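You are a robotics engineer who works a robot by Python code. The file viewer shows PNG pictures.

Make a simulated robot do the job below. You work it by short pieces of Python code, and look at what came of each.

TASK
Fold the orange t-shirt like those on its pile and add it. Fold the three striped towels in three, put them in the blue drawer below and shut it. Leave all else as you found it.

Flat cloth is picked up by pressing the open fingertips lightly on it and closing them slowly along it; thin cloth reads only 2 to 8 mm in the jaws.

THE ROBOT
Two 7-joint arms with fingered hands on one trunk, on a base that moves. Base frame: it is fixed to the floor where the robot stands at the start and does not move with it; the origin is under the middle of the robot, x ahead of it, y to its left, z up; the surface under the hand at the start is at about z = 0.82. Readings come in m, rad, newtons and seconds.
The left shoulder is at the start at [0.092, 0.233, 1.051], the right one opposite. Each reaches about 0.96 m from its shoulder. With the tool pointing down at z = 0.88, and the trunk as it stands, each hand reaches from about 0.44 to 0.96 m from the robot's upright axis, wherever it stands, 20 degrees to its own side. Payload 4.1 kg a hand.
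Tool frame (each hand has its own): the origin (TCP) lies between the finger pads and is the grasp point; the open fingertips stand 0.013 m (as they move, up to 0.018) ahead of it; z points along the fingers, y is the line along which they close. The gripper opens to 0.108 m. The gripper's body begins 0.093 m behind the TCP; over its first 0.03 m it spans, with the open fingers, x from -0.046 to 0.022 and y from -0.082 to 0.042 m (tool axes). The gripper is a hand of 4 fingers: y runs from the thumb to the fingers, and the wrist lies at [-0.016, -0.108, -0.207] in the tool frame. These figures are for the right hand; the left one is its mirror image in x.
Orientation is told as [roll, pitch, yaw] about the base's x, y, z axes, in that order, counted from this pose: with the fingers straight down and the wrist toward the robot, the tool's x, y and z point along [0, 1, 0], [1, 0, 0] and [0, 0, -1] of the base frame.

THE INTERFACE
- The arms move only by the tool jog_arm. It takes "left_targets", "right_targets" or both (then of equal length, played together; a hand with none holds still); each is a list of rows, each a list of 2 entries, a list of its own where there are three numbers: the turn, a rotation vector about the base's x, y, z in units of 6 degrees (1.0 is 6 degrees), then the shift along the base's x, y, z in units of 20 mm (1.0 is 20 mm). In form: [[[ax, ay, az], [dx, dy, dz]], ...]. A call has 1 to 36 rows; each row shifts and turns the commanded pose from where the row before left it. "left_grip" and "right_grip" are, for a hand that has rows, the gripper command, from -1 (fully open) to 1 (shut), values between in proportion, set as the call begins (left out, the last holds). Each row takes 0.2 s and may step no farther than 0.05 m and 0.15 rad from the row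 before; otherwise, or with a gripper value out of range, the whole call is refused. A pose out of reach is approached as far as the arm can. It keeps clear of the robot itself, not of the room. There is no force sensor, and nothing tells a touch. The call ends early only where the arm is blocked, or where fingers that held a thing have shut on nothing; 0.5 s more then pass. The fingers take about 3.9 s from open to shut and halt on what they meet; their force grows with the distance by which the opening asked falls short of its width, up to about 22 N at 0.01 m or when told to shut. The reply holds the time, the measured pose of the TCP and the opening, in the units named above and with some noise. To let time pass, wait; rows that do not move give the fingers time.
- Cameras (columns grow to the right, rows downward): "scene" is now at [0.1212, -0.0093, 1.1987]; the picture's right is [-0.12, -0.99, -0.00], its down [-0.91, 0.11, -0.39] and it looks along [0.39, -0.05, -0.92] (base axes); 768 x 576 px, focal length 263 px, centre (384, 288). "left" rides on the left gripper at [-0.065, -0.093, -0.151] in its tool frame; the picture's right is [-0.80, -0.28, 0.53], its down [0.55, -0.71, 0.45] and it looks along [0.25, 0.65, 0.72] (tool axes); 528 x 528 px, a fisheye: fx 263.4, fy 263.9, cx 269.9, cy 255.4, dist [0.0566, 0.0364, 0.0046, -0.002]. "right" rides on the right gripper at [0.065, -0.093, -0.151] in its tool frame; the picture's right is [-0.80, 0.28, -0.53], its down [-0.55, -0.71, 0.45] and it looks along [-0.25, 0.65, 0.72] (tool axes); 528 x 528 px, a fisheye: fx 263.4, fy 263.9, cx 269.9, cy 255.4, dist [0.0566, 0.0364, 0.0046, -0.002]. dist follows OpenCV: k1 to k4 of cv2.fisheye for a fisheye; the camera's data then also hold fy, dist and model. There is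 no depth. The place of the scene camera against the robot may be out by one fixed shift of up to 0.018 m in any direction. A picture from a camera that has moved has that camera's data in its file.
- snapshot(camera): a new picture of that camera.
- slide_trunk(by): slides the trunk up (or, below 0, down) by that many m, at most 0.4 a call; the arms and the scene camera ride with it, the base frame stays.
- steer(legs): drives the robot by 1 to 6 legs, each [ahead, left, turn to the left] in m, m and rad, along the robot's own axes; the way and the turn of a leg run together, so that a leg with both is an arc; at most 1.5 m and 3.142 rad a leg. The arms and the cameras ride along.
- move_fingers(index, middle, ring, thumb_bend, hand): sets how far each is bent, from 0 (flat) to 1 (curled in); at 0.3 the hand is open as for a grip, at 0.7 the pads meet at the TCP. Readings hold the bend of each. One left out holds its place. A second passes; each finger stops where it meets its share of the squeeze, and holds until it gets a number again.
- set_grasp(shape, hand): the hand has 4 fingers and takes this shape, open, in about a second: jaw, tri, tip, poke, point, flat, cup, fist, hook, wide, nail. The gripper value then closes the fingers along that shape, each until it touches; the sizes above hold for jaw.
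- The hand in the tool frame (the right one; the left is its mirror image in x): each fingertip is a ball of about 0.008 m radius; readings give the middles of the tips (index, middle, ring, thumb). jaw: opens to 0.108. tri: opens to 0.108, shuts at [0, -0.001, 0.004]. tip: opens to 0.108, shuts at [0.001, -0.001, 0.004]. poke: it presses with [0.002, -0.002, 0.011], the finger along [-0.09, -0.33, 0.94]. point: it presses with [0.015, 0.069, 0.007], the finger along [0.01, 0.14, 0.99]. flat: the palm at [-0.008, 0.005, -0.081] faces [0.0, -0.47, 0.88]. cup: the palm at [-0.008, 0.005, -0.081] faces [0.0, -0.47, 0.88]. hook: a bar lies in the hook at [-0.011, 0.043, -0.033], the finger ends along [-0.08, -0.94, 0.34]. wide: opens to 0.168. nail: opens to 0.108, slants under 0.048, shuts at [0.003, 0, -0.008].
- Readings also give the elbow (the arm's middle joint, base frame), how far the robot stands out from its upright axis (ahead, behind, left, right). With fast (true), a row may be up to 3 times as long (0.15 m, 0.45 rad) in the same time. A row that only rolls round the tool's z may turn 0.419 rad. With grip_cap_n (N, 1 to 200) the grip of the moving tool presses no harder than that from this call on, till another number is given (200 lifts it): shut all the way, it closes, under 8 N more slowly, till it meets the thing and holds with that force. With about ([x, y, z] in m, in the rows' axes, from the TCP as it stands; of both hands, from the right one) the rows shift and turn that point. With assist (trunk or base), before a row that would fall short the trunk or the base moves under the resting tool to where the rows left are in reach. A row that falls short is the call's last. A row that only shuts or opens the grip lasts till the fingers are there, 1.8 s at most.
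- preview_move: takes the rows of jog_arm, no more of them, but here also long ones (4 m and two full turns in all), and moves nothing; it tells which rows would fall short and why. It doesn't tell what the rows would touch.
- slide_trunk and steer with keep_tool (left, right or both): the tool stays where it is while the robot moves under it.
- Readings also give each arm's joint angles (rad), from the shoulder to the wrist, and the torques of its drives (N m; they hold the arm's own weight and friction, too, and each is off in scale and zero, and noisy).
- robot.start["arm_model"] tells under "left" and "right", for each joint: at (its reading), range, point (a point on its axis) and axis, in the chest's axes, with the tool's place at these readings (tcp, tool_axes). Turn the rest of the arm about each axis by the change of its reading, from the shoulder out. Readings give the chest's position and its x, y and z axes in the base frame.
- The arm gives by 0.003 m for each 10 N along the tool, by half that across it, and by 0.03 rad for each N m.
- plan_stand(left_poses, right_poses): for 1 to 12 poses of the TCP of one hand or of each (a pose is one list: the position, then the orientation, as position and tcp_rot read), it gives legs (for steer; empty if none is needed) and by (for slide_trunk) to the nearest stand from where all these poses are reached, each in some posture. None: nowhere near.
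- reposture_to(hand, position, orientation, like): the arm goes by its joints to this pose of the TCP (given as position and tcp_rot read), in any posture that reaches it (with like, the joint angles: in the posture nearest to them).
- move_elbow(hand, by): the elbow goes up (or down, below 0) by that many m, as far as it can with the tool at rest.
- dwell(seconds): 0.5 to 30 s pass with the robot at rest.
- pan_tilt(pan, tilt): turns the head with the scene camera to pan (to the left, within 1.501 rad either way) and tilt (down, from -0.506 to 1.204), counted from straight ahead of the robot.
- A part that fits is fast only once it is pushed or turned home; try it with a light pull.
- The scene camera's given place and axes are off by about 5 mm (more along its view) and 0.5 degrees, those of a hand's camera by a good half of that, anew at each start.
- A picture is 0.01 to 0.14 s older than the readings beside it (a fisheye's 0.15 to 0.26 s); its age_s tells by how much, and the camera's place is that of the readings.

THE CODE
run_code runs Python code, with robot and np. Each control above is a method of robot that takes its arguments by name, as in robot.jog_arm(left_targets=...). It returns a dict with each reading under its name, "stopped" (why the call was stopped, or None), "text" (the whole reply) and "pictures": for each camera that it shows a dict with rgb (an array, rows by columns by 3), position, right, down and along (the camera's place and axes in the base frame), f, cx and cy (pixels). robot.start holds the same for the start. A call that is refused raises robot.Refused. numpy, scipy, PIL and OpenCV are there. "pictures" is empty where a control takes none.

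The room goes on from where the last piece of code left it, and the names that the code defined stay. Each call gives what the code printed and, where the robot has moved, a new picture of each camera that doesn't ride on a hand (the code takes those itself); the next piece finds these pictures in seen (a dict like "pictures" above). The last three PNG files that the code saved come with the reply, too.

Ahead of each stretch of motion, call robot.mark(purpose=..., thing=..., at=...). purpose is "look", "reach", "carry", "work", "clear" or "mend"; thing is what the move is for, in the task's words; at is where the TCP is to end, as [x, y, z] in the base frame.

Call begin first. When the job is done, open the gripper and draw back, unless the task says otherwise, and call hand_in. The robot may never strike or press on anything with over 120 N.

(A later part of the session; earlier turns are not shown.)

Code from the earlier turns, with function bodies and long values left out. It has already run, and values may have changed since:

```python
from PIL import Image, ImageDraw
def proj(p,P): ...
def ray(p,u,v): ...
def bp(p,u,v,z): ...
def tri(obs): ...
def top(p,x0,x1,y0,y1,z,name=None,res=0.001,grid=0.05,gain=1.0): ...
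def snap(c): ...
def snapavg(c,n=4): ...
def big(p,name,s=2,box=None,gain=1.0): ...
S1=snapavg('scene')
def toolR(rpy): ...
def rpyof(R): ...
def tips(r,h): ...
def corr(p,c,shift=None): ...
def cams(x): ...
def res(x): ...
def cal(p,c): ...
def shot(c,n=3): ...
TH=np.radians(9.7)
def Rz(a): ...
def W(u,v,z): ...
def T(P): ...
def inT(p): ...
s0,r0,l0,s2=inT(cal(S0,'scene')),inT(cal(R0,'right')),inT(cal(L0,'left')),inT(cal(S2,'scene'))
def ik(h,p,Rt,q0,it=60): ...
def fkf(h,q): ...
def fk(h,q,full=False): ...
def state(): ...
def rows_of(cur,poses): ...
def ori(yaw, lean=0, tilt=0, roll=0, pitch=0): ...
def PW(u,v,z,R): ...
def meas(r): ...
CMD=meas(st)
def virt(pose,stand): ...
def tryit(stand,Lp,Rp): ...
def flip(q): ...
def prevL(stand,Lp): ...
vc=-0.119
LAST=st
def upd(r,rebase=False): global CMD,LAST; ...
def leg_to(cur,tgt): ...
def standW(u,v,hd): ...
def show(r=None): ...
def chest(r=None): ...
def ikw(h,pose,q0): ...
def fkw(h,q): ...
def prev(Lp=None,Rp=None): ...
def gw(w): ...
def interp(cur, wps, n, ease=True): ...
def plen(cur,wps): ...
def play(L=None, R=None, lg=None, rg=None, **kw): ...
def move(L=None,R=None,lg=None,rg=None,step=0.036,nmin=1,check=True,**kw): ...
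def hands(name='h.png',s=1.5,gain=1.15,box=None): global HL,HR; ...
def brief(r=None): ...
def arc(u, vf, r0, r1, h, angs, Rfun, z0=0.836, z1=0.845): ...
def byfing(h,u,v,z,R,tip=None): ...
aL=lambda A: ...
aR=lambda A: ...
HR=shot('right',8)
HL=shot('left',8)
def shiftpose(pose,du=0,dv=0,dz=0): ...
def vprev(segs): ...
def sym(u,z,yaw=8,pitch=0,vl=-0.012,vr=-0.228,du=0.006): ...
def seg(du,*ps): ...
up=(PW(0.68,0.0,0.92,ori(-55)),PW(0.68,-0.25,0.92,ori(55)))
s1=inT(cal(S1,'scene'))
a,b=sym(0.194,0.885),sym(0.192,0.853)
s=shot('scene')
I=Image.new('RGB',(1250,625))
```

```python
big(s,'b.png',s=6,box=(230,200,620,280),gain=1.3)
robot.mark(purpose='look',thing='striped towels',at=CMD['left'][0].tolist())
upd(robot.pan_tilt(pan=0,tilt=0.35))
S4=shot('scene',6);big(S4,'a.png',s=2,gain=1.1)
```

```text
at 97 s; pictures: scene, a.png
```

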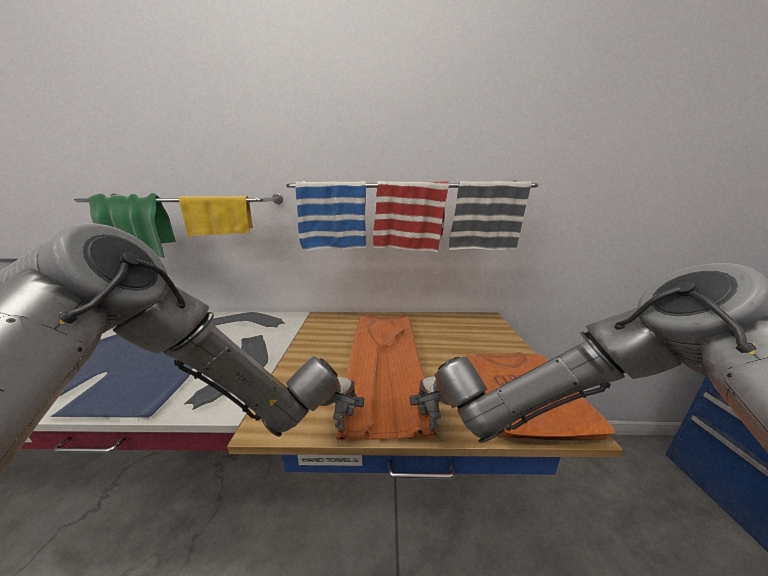

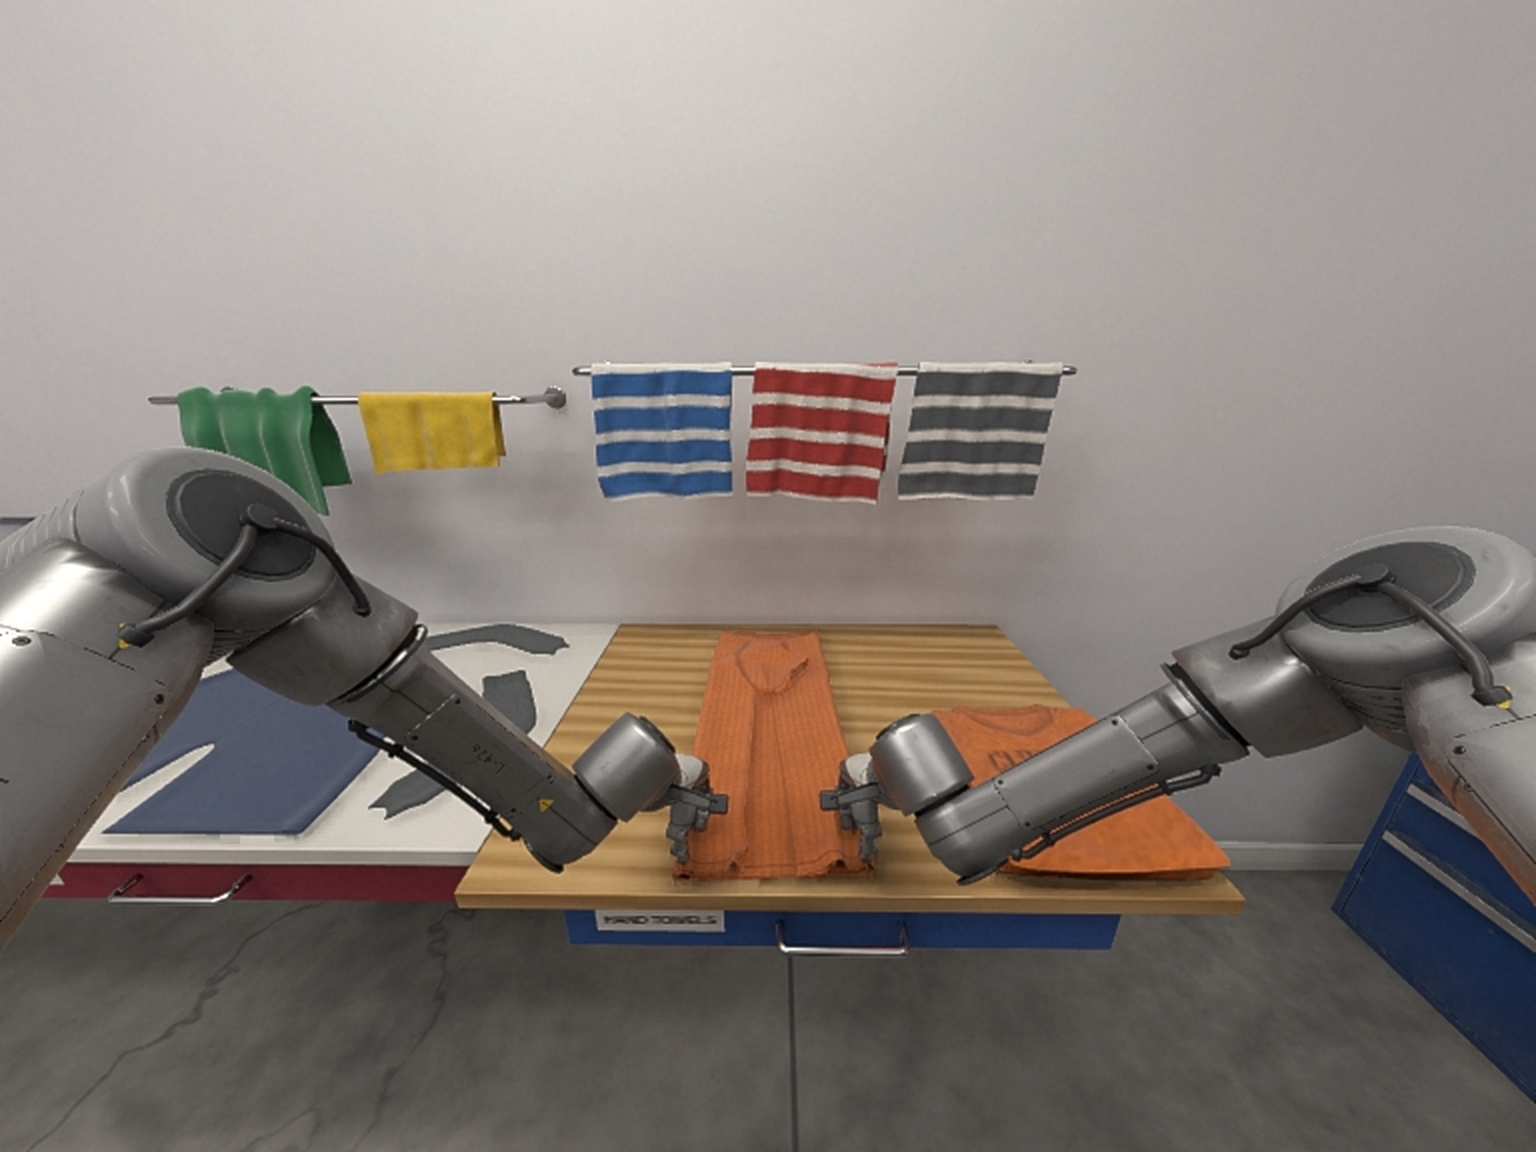

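```python
upd(robot.pan_tilt(pan=0,tilt=0.85))
robot.mark(purpose='reach',thing='orange t-shirt',at=W(0.198,-0.016,0.834).tolist())
def sym(u,z,yaw=8,pitch=0,vl=-0.016,vr=-0.226,du=0.005): return PW(u,vl,z,ori(-yaw,pitch=pitch)),PW(u+du,vr,z,ori(yaw,pitch=pitch))
def two(ps): return [p[0] for p in ps],[p[1] for p in ps]
move(*two([sym(0.198,0.845),sym(0.198,0.834)]),nmin=4);brief()
robot.mark(purpose='work',thing='orange t-shirt',at=W(0.49,-0.016,0.86).tolist())
play(*two([sym(0.198+0.012*min(1,(i+1)/5),0.834) for i in range(7)]),lg=1,rg=1);brief()
hands(box=(130,180,400,450),s=2.8,gain=1.3)
```

```text
left tcp [ 0.1974 -0.0154  0.8372] cmd [ 0.198 -0.016  0.834] w 0.0324 tipz [0.8338 0.8333 0.8369 0.8338] tool [ 0.025   0.0034  0.0243  0.004  -0.0255  0.0034] tau [23.64, 7.88, 2.1, -1.29, -0.45, -0.4, -0.24]
right tcp [ 0.2027 -0.2254  0.8372] cmd [ 0.203 -0.226  0.834] w 0.0346 tipz [0.8326 0.8333 0.837  0.835 ] tool [ 0.0253  0.0046  0.0253  0.004  -0.0261  0.0022] tau [24.47, 5.49, 6.8, -1.15, -0.44, 0.2, 0.06]
OFF right [-0.0002  0.0007  0.004 ] 0.003
left tcp [ 0.2101 -0.0154  0.8375] cmd [ 0.21  -0.016  0.834] w 0.0 tipz [0.833  0.8328 0.8377 0.8331] tool [ 0.0047  0.0045  0.0052  0.0047 -0.0129  0.0044] tau [23.07, 6.62, 2.47, 0.11, -0.53, -0.23, -0.2]
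right tcp [ 0.2148 -0.2253  0.838 ] cmd [ 0.215 -0.226  0.834] w 0.0 tipz [0.8333 0.833  0.8375 0.8335] tool [ 0.0028  0.0047  0.0049  0.005  -0.0151  0.0045] tau [23.94, 5.05, 5.64, -0.17, -0.27, 0.19, 0.03]
at 102 s; pictures: scene, h.png
```

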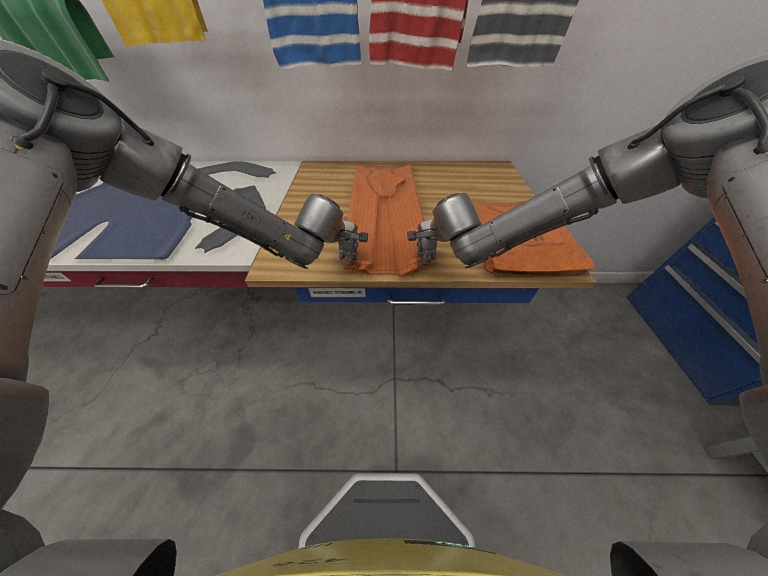

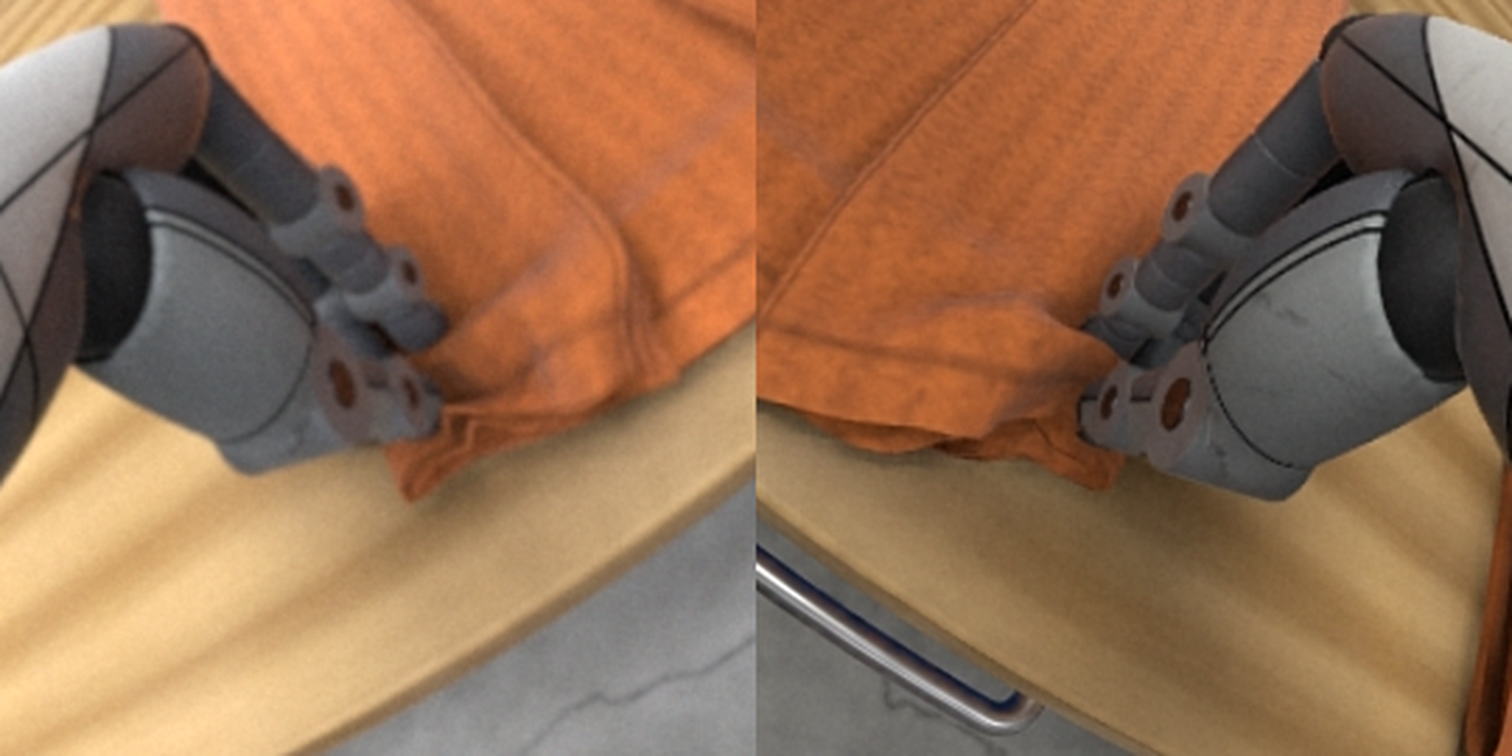

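```python
move(*two([sym(0.205,0.86),sym(0.185,0.895)]),step=0.018);brief()
hands(gain=1.3)
big(HL,'b.png',s=4,box=(180,60,528,420),gain=1.4);big(HR,'c.png',s=4,box=(0,60,348,420),gain=1.6)
```

```text
left tcp [ 0.1848 -0.015   0.896 ] cmd [ 0.185 -0.016  0.895] w 0.0 tipz [0.8916 0.8914 0.8967 0.8924] tool [ 0.0044  0.0044  0.0063  0.0046 -0.0101  0.0036] tau [24.97, 6.51, 3.91, -1.04, -0.75, -0.16, -0.36]
right tcp [ 0.1892 -0.2254  0.8957] cmd [ 0.19  -0.226  0.895] w 0.0 tipz [0.8922 0.8893 0.8952 0.8918] tool [ 0.0022  0.0035  0.0051  0.0064 -0.0134  0.0039] tau [25.77, 6.58, 7.57, -1.84, -0.75, -0.01, 0.05]
at 104 s; pictures: scene, h.png, b.png, c.png
```

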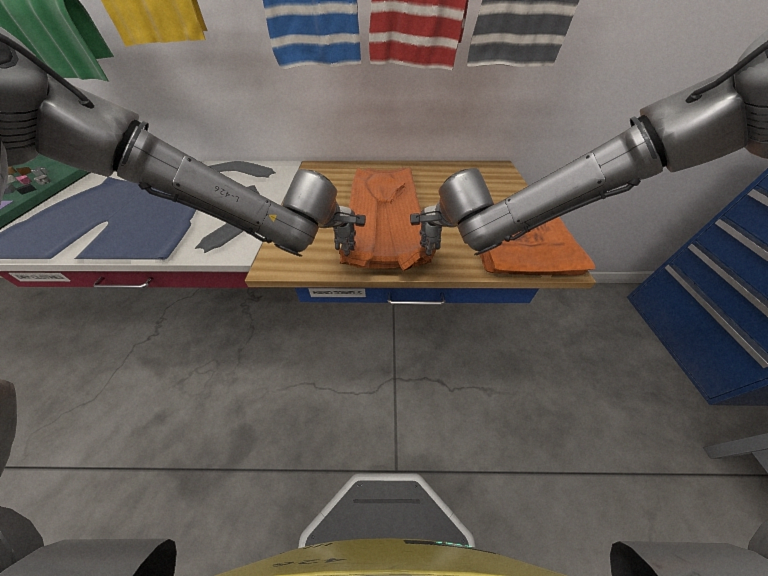

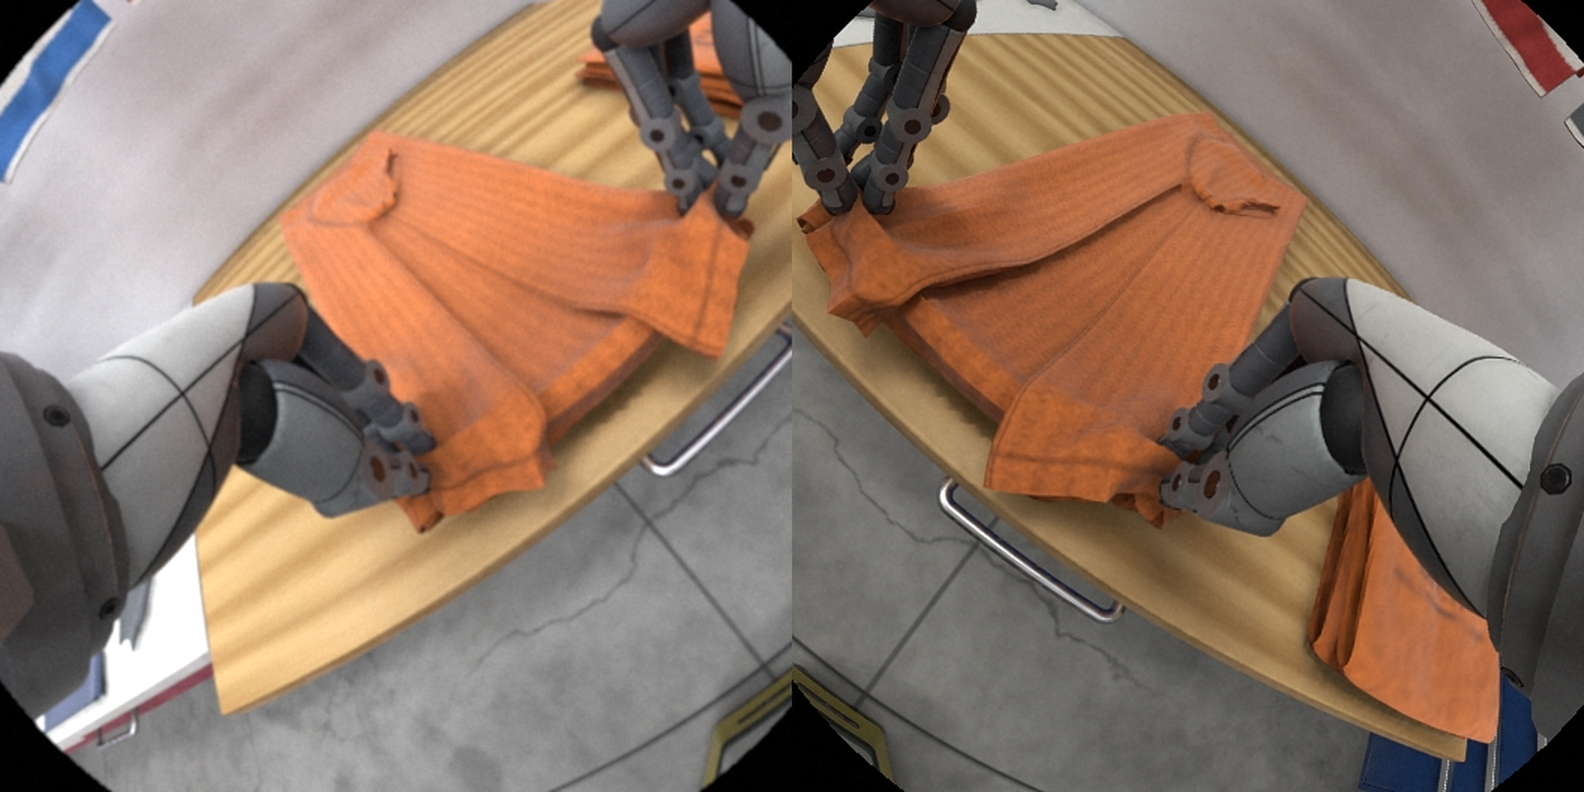

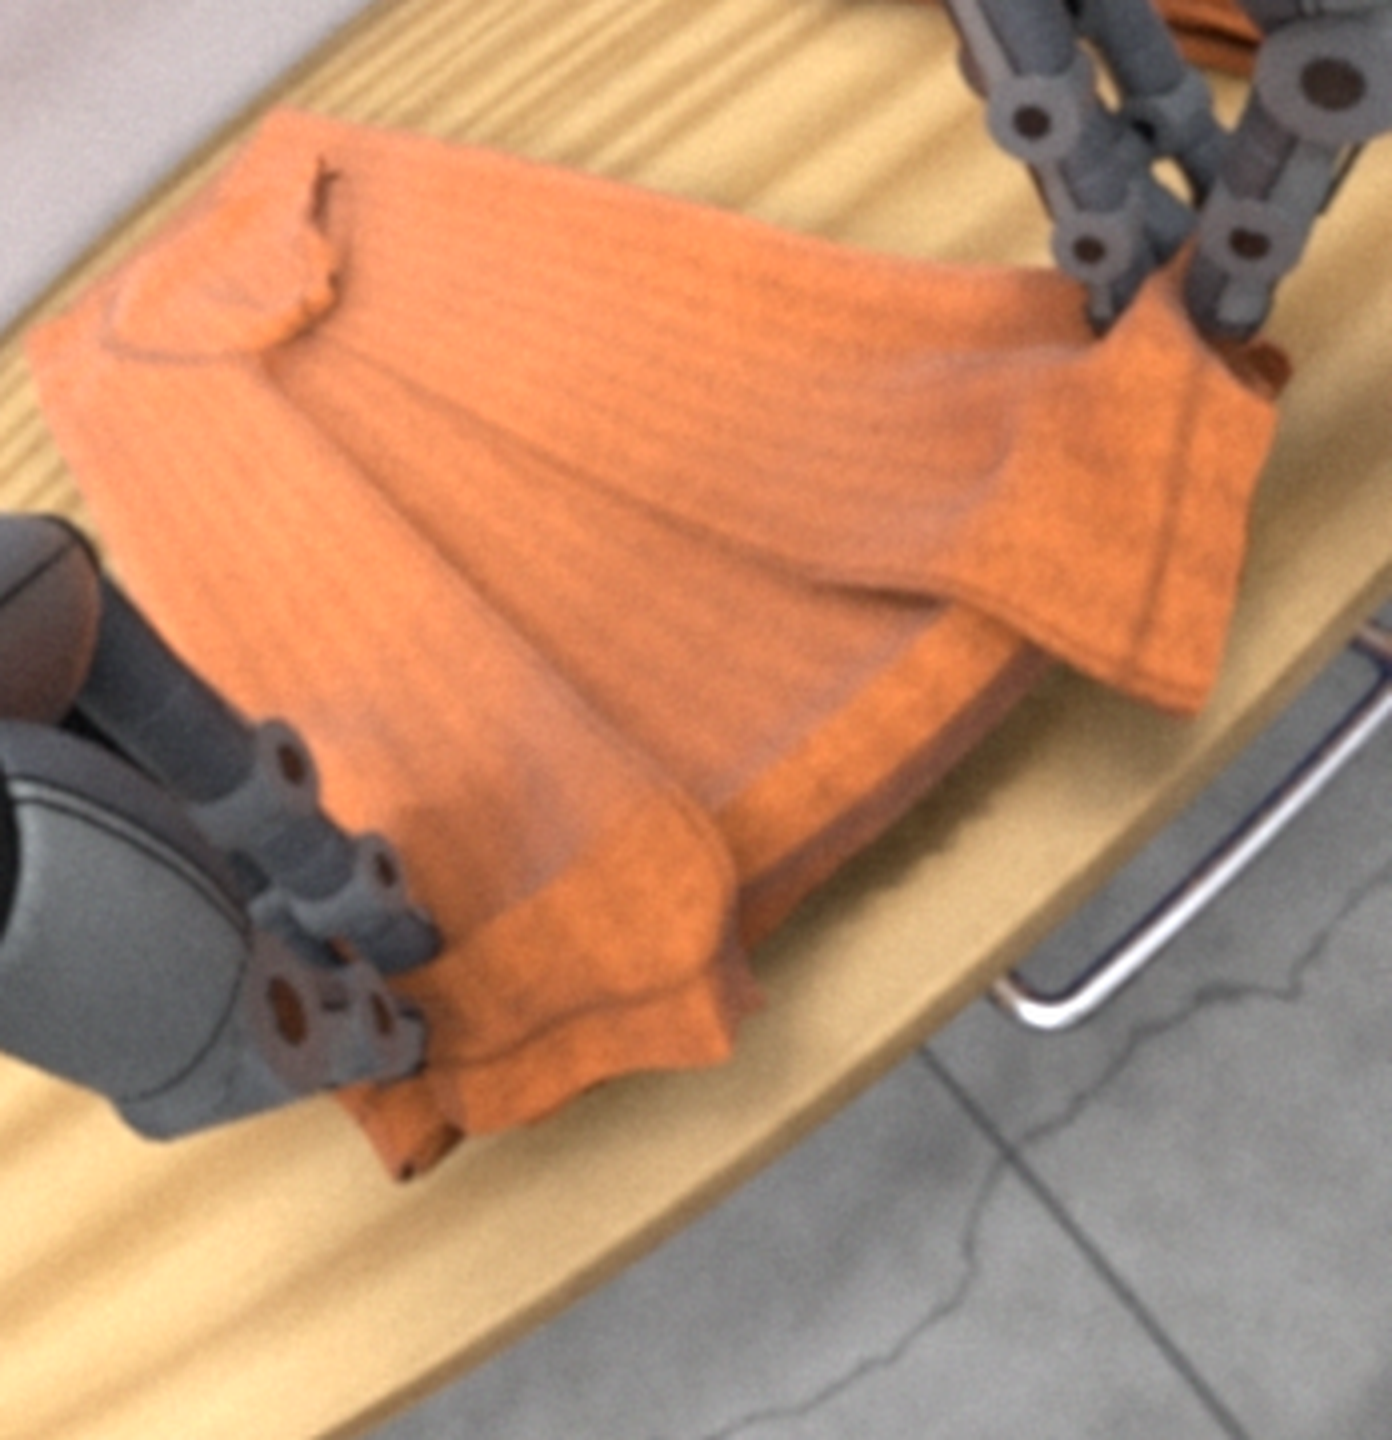

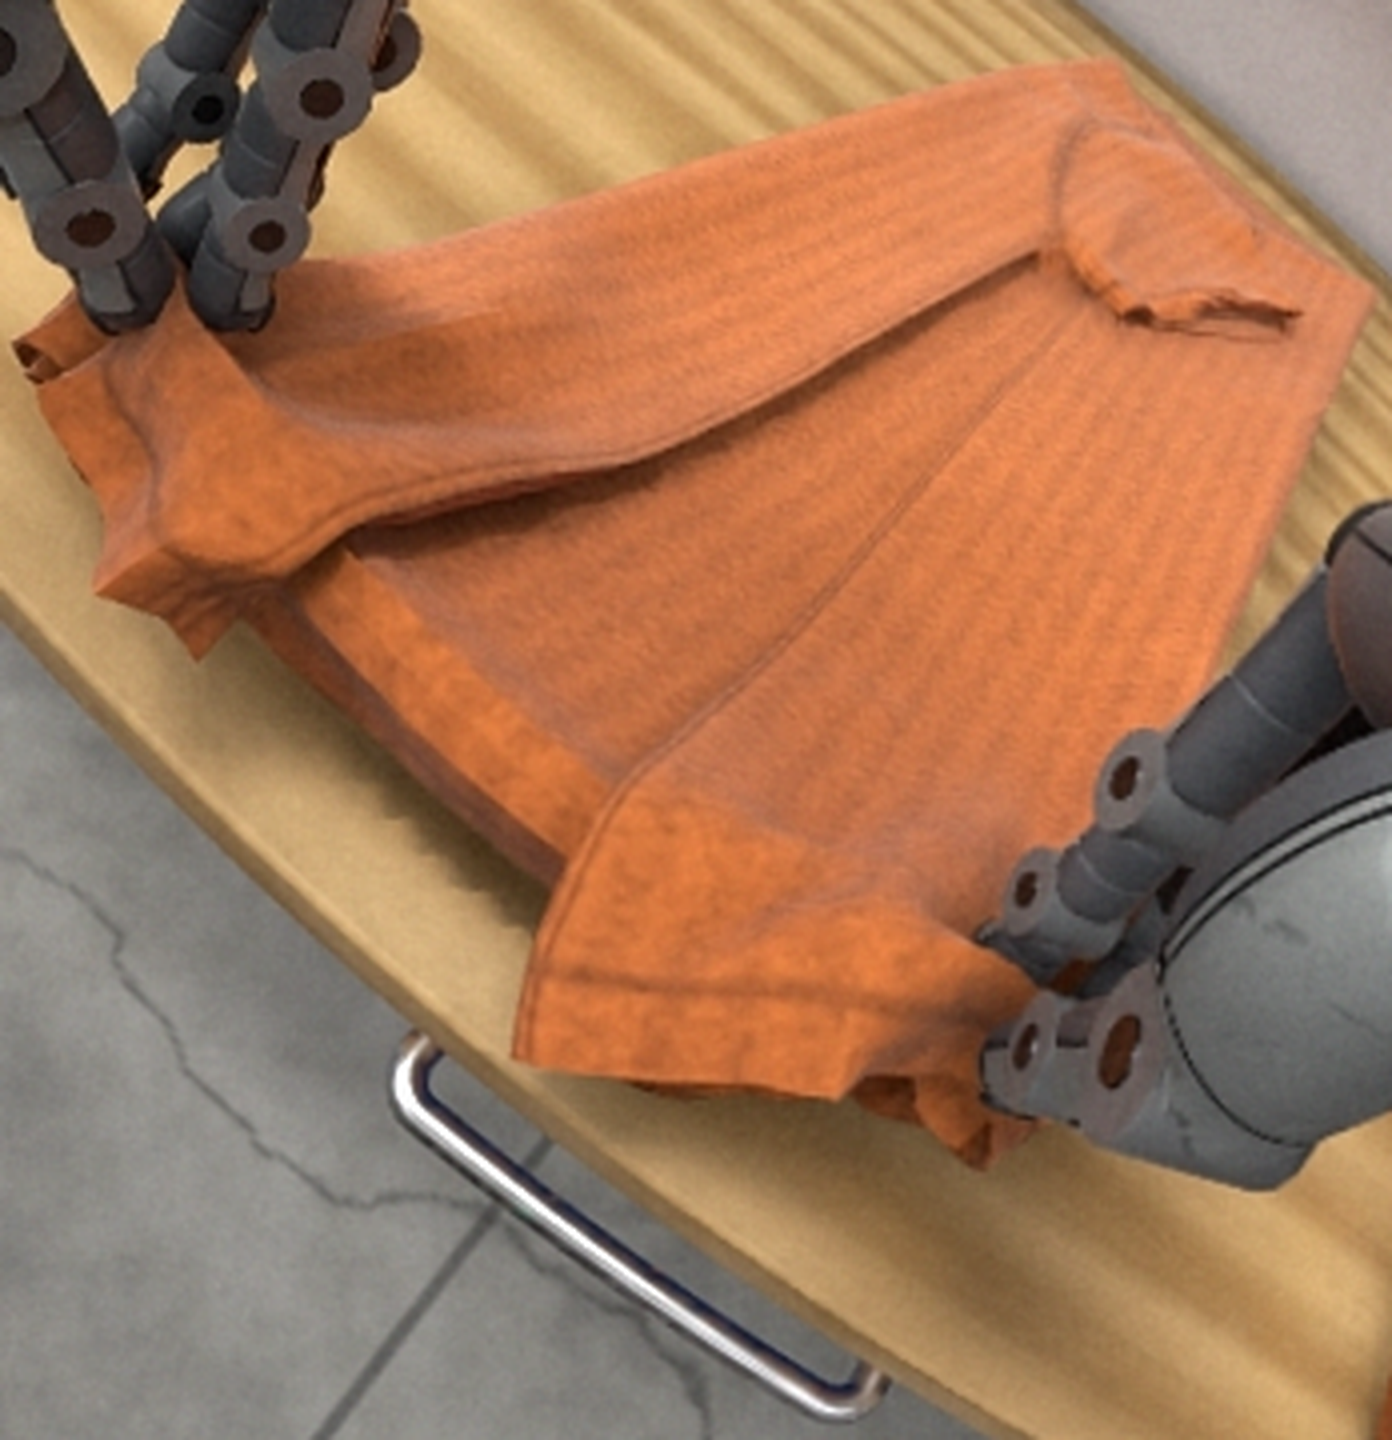

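```python
ps=[sym(0.12,0.925,pitch=3),sym(0.04,0.955,pitch=10),sym(-0.015,0.98,pitch=16)]
move(*two(ps),step=0.028)
s=shot('scene');top(inT(s),0.0,0.95,-0.45,0.35,0.825,'t2.png',res=0.0009,gain=1.2)
hands(gain=1.3);brief()
```

```text
left tcp [-0.0167 -0.0151  0.9814] cmd [-0.015 -0.016  0.98 ] w 0.0 tipz [0.9764 0.975  0.9808 0.9807] tool [ 0.0044  0.0044  0.0063  0.0046 -0.0101  0.0036] tau [19.2, 1.49, 3.27, -0.53, -0.83, 0.01, -0.26]
right tcp [-0.0115 -0.2258  0.9817] cmd [-0.01  -0.226  0.98 ] w 0.0 tipz [0.9781 0.9737 0.98   0.9816] tool [ 0.0022  0.0035  0.0051  0.0064 -0.0134  0.0039] tau [20.13, 2.56, 6.48, -1.82, -0.83, 0.2, 0.02]
at 107 s; pictures: scene, t2.png, h.png
```

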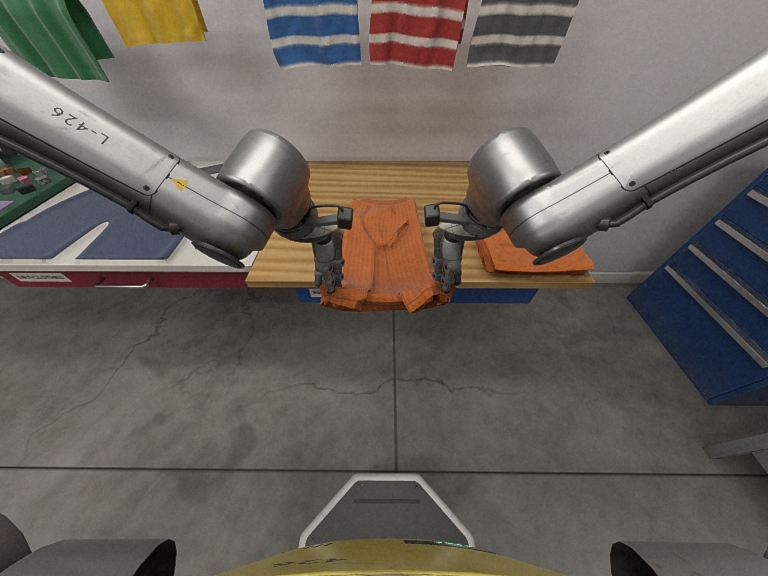

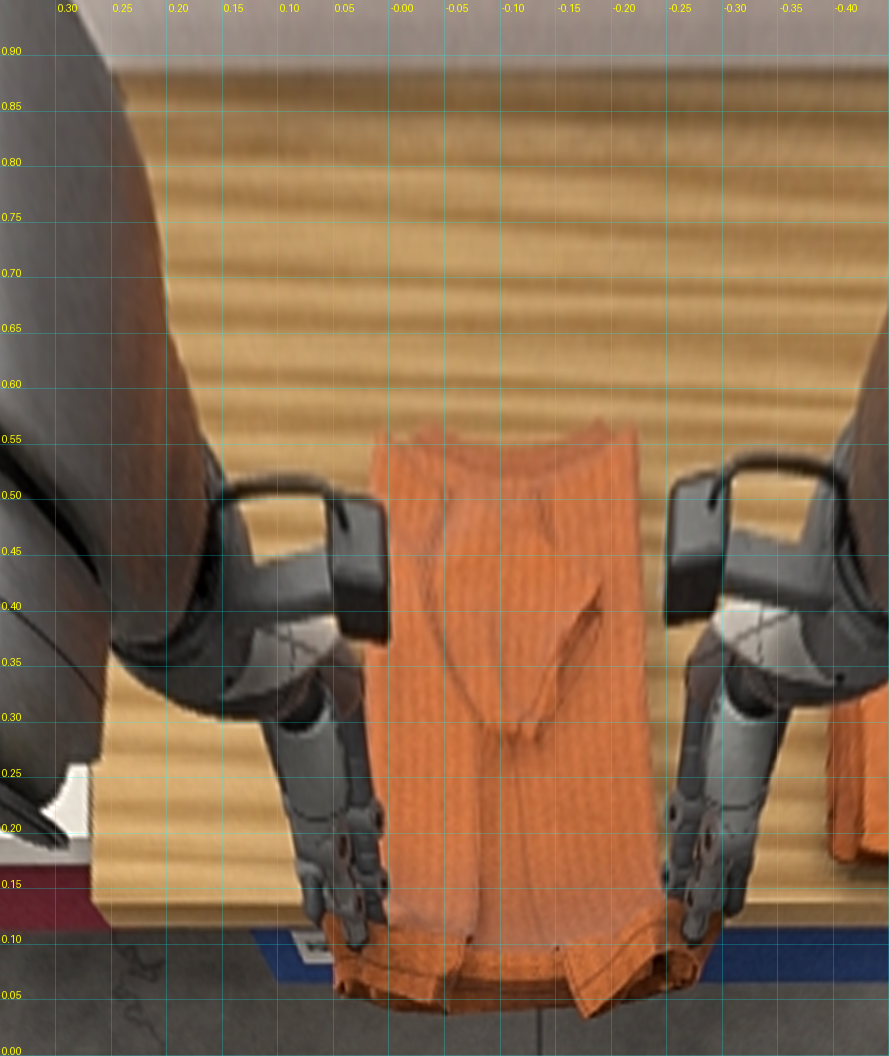

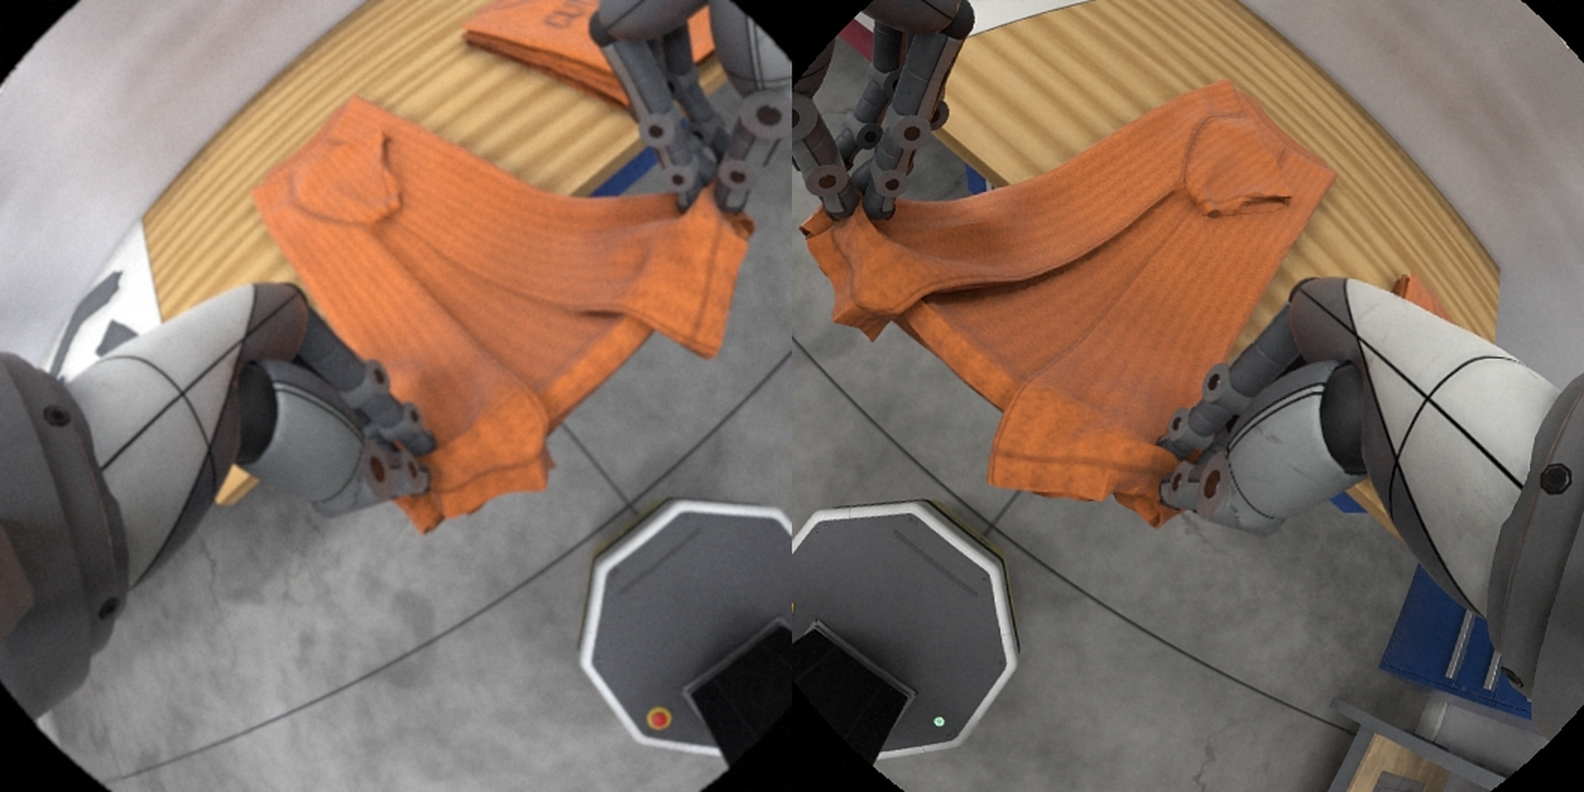

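```python
def sy2(u,z,pitch,yaw=8): return sym(u,z,yaw=yaw,pitch=pitch,vl=-0.006,vr=-0.216,du=0.003)
for du,pt in[(0.33,60),(0.33,50),(0.35,60)]:
    print(du,pt,vprev([seg(0,sy2(0.02,1.015,22),sy2(0.06,1.04,28)),seg(du,sy2(0.06+du,1.04,28),sy2(0.45,0.97,45),sy2(0.49,0.87,pt),sy2(0.51,0.88,pt),sy2(0.58,0.865,15))]))
```

```text
0.33 60 every row is in reach
0.33 50 every row is in reach
0.35 60 every row is in reach
at 107 s; pictures: scene
```

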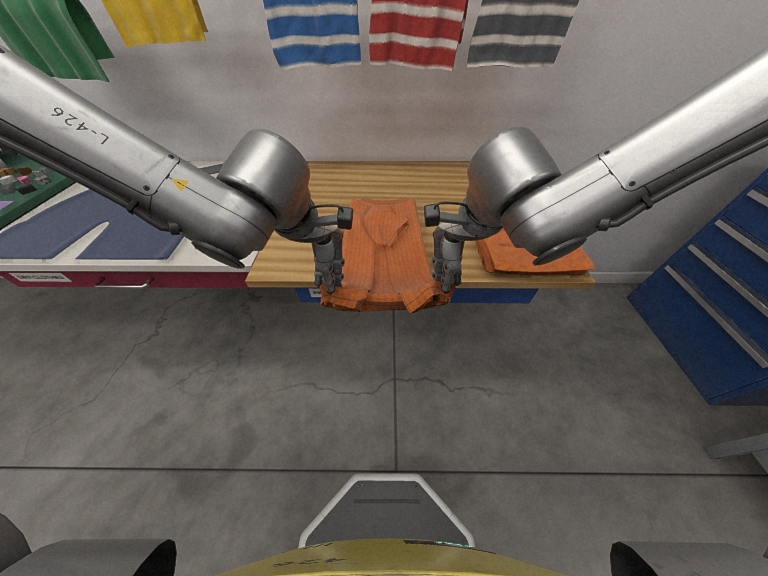

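```python
move(*two([sy2(0.015,1.02,22),sy2(0.05,1.05,28)]),step=0.028)
upd(robot.steer(legs=[[0.33,0,0]]),True)
move(*two([sy2(0.425,0.995,40),sy2(0.46,0.93,52)]),step=0.028)
show()
s=shot('scene');top(inT(s),0.1,0.8,-0.45,0.25,0.83,'t2.png',res=0.0008,gain=1.2)
hands(gain=1.3)
```

```text
t 114.3 base [-0.17  -0.124] 0.6 chest z 1.1523
left tcp [ 0.4593 -0.0062  0.93  ] cmd [ 0.46  -0.006  0.93 ] rpy [-10.1  51.1 -13. ] w 0.0 bend [0.69, 0.7, 0.72, 0.7]
   tips [[0.4571, -0.0162, 0.9248], [0.4593, 0.0022, 0.9215], [0.4626, 0.0199, 0.9269], [0.4502, -0.0057, 0.9357]] 
   q [1.794, 0.637, -1.892, 1.3, 2.302, -1.286, 0.644] tau [28.07, 9.15, 3.69, -1.6, -0.56, -0.07, -0.33]
right tcp [ 0.462  -0.2164  0.9308] cmd [ 0.463 -0.216  0.93 ] rpy [10.1 50.9 13. ] w 0.0 bend [0.7, 0.7, 0.72, 0.69]
   tips [[0.4597, -0.2058, 0.9281], [0.4617, -0.2271, 0.9233], [0.4643, -0.2443, 0.927], [0.4508, -0.2185, 0.9388]] 
   q [1.792, 0.635, -1.881, 1.302, 2.297, -1.283, 0.674] tau [29.36, 7.66, 7.43, -3.2, -0.55, 0.15, -0.01]
at 115 s; pictures: scene, t2.png, h.png
```

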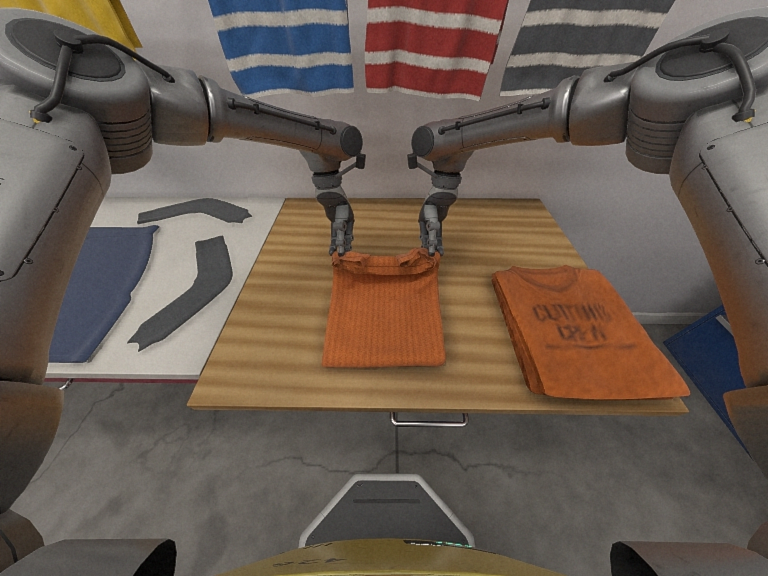

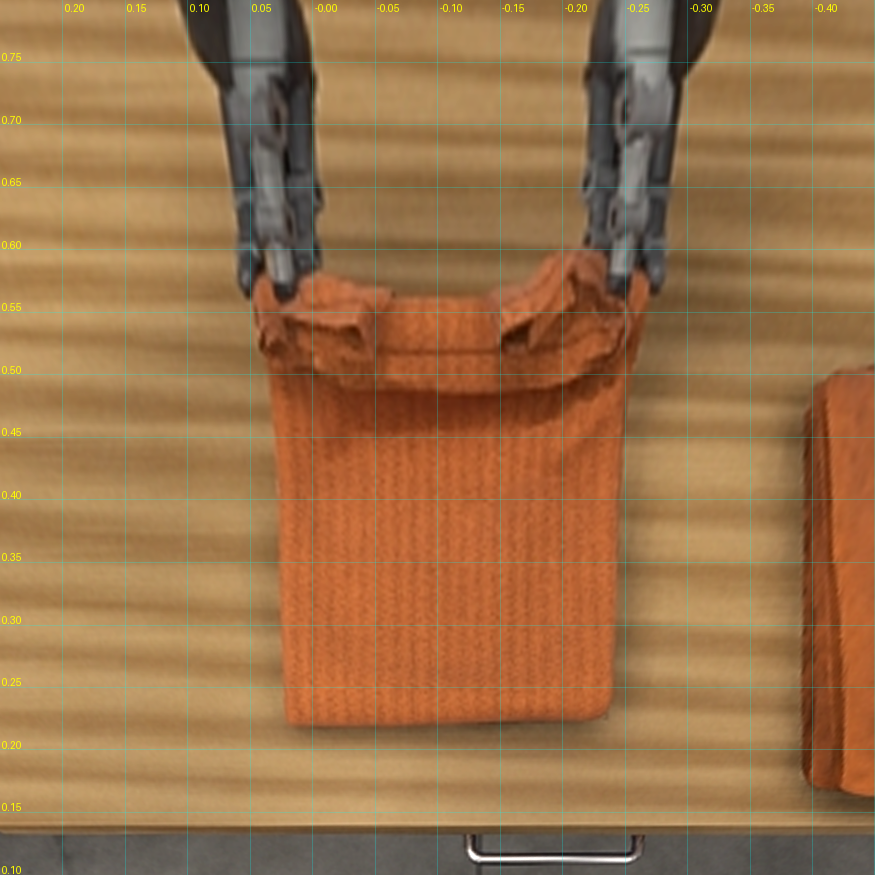

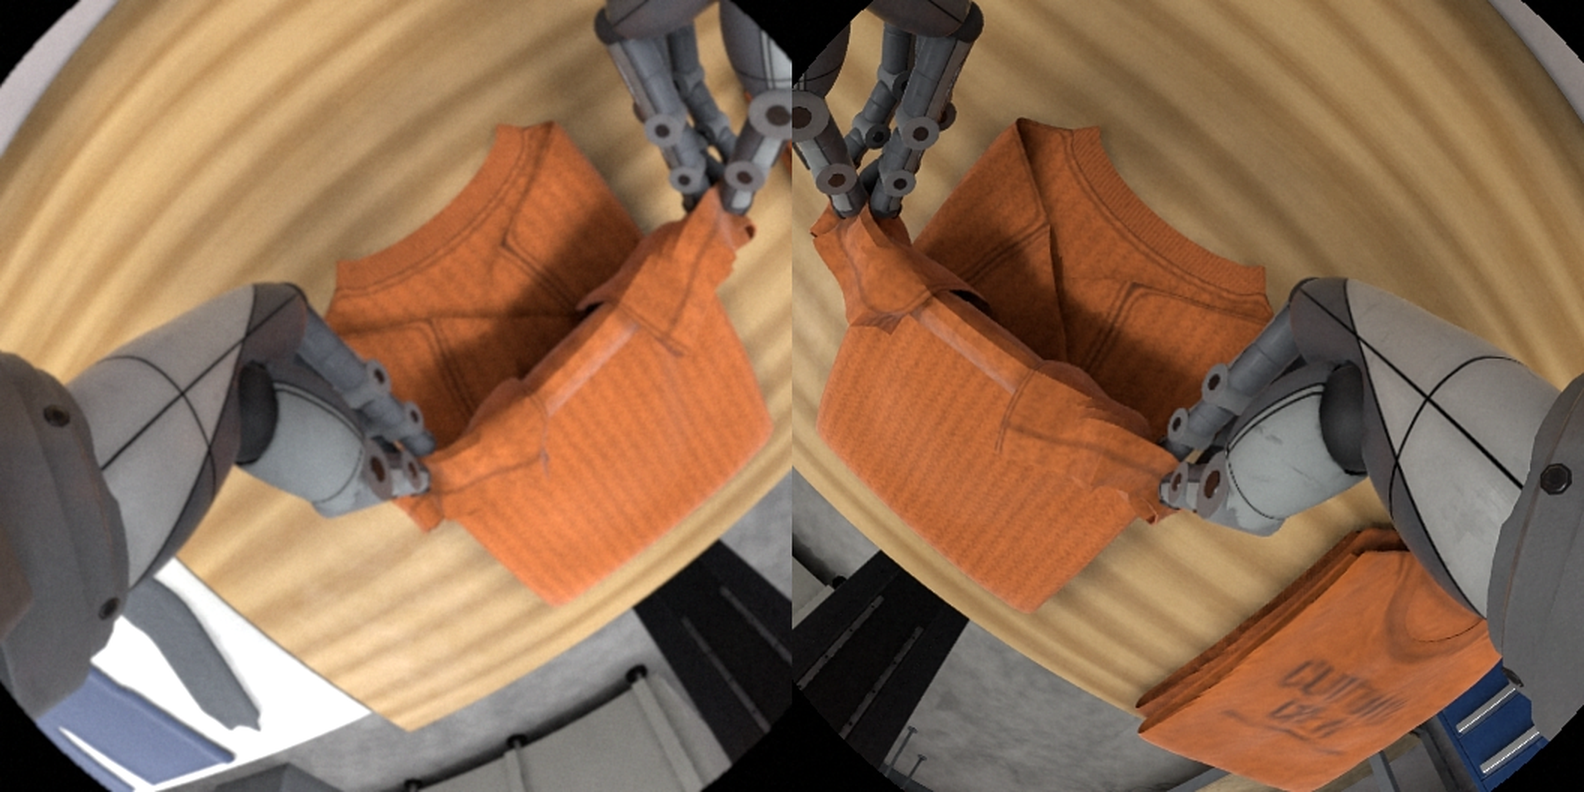

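```python
a,b=inT(HL),inT(HR)
print('collar R',tri([(a,497/1.5,125/1.5),(b,(1265-792)/1.5,267/1.5)]))
print('collar L',tri([(a,337/1.5,262/1.5),(b,(1100-792)/1.5,127/1.5)]))
print('shoulder R',bp(a,553/1.5,120/1.5,0.828),'shoulder L',bp(b,(1020-792)/1.5,118/1.5,0.828))
print('fold L',tri([(a,555/1.5,607/1.5),(b,(817-792)/1.5,428/1.5)]),'fold R',tri([(a,772/1.5,428/1.5),(b,(1032-792)/1.5,613/1.5)]))
move(*two([sy2(0.474,0.89,58),sy2(0.48,0.862,60)]),step=0.02)
ps=[sy2(0.48+0.002*(i+1),0.862+0.0025*(i+1),60) for i in range(5)]
play(*two(ps),lg=gw(0.028),rg=gw(0.028));brief()
s=shot('scene');big(s,'a.png',s=6,box=(290,200,480,380),gain=1.2)
hands(gain=1.3)
```

```text
collar R (array([ 0.5716, -0.1918,  0.8182]), [[0.1, 0.1], [0.1, -0.1]])
collar L (array([ 0.5717, -0.0367,  0.8146]), [[0.1, 0.1], [0.1, -0.1]])
shoulder R [ 0.5481 -0.2233  0.828 ] shoulder L [0.5399 0.0087 0.828 ]
fold L (array([0.228 , 0.0176, 0.8335]), [[-0.2, -0.2], [-0.2, 0.2]]) fold R (array([ 0.2327, -0.2352,  0.8407]), [[-0.2, -0.2], [-0.2, 0.2]])
left tcp [ 0.4902 -0.0064  0.8746] cmd [ 0.49   -0.006   0.8745] w 0.0288 tipz [0.8563 0.8529 0.8517 0.8925] tool [ 0.0207  0.0034  0.022   0.0032 -0.0226  0.0027] tau [31.48, 11.43, 2.43, -1.82, -0.43, -0.3, -0.33]
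right tcp [ 0.4934 -0.2155  0.875 ] cmd [ 0.493  -0.216   0.8745] w 0.0288 tipz [0.855  0.8534 0.8525 0.8923] tool [ 0.0223  0.0037  0.0213  0.0043 -0.0222  0.0031] tau [32.05, 9.55, 5.41, -3.42, -0.45, -0.1, 0.02]
at 119 s; pictures: scene, a.png, h.png
```

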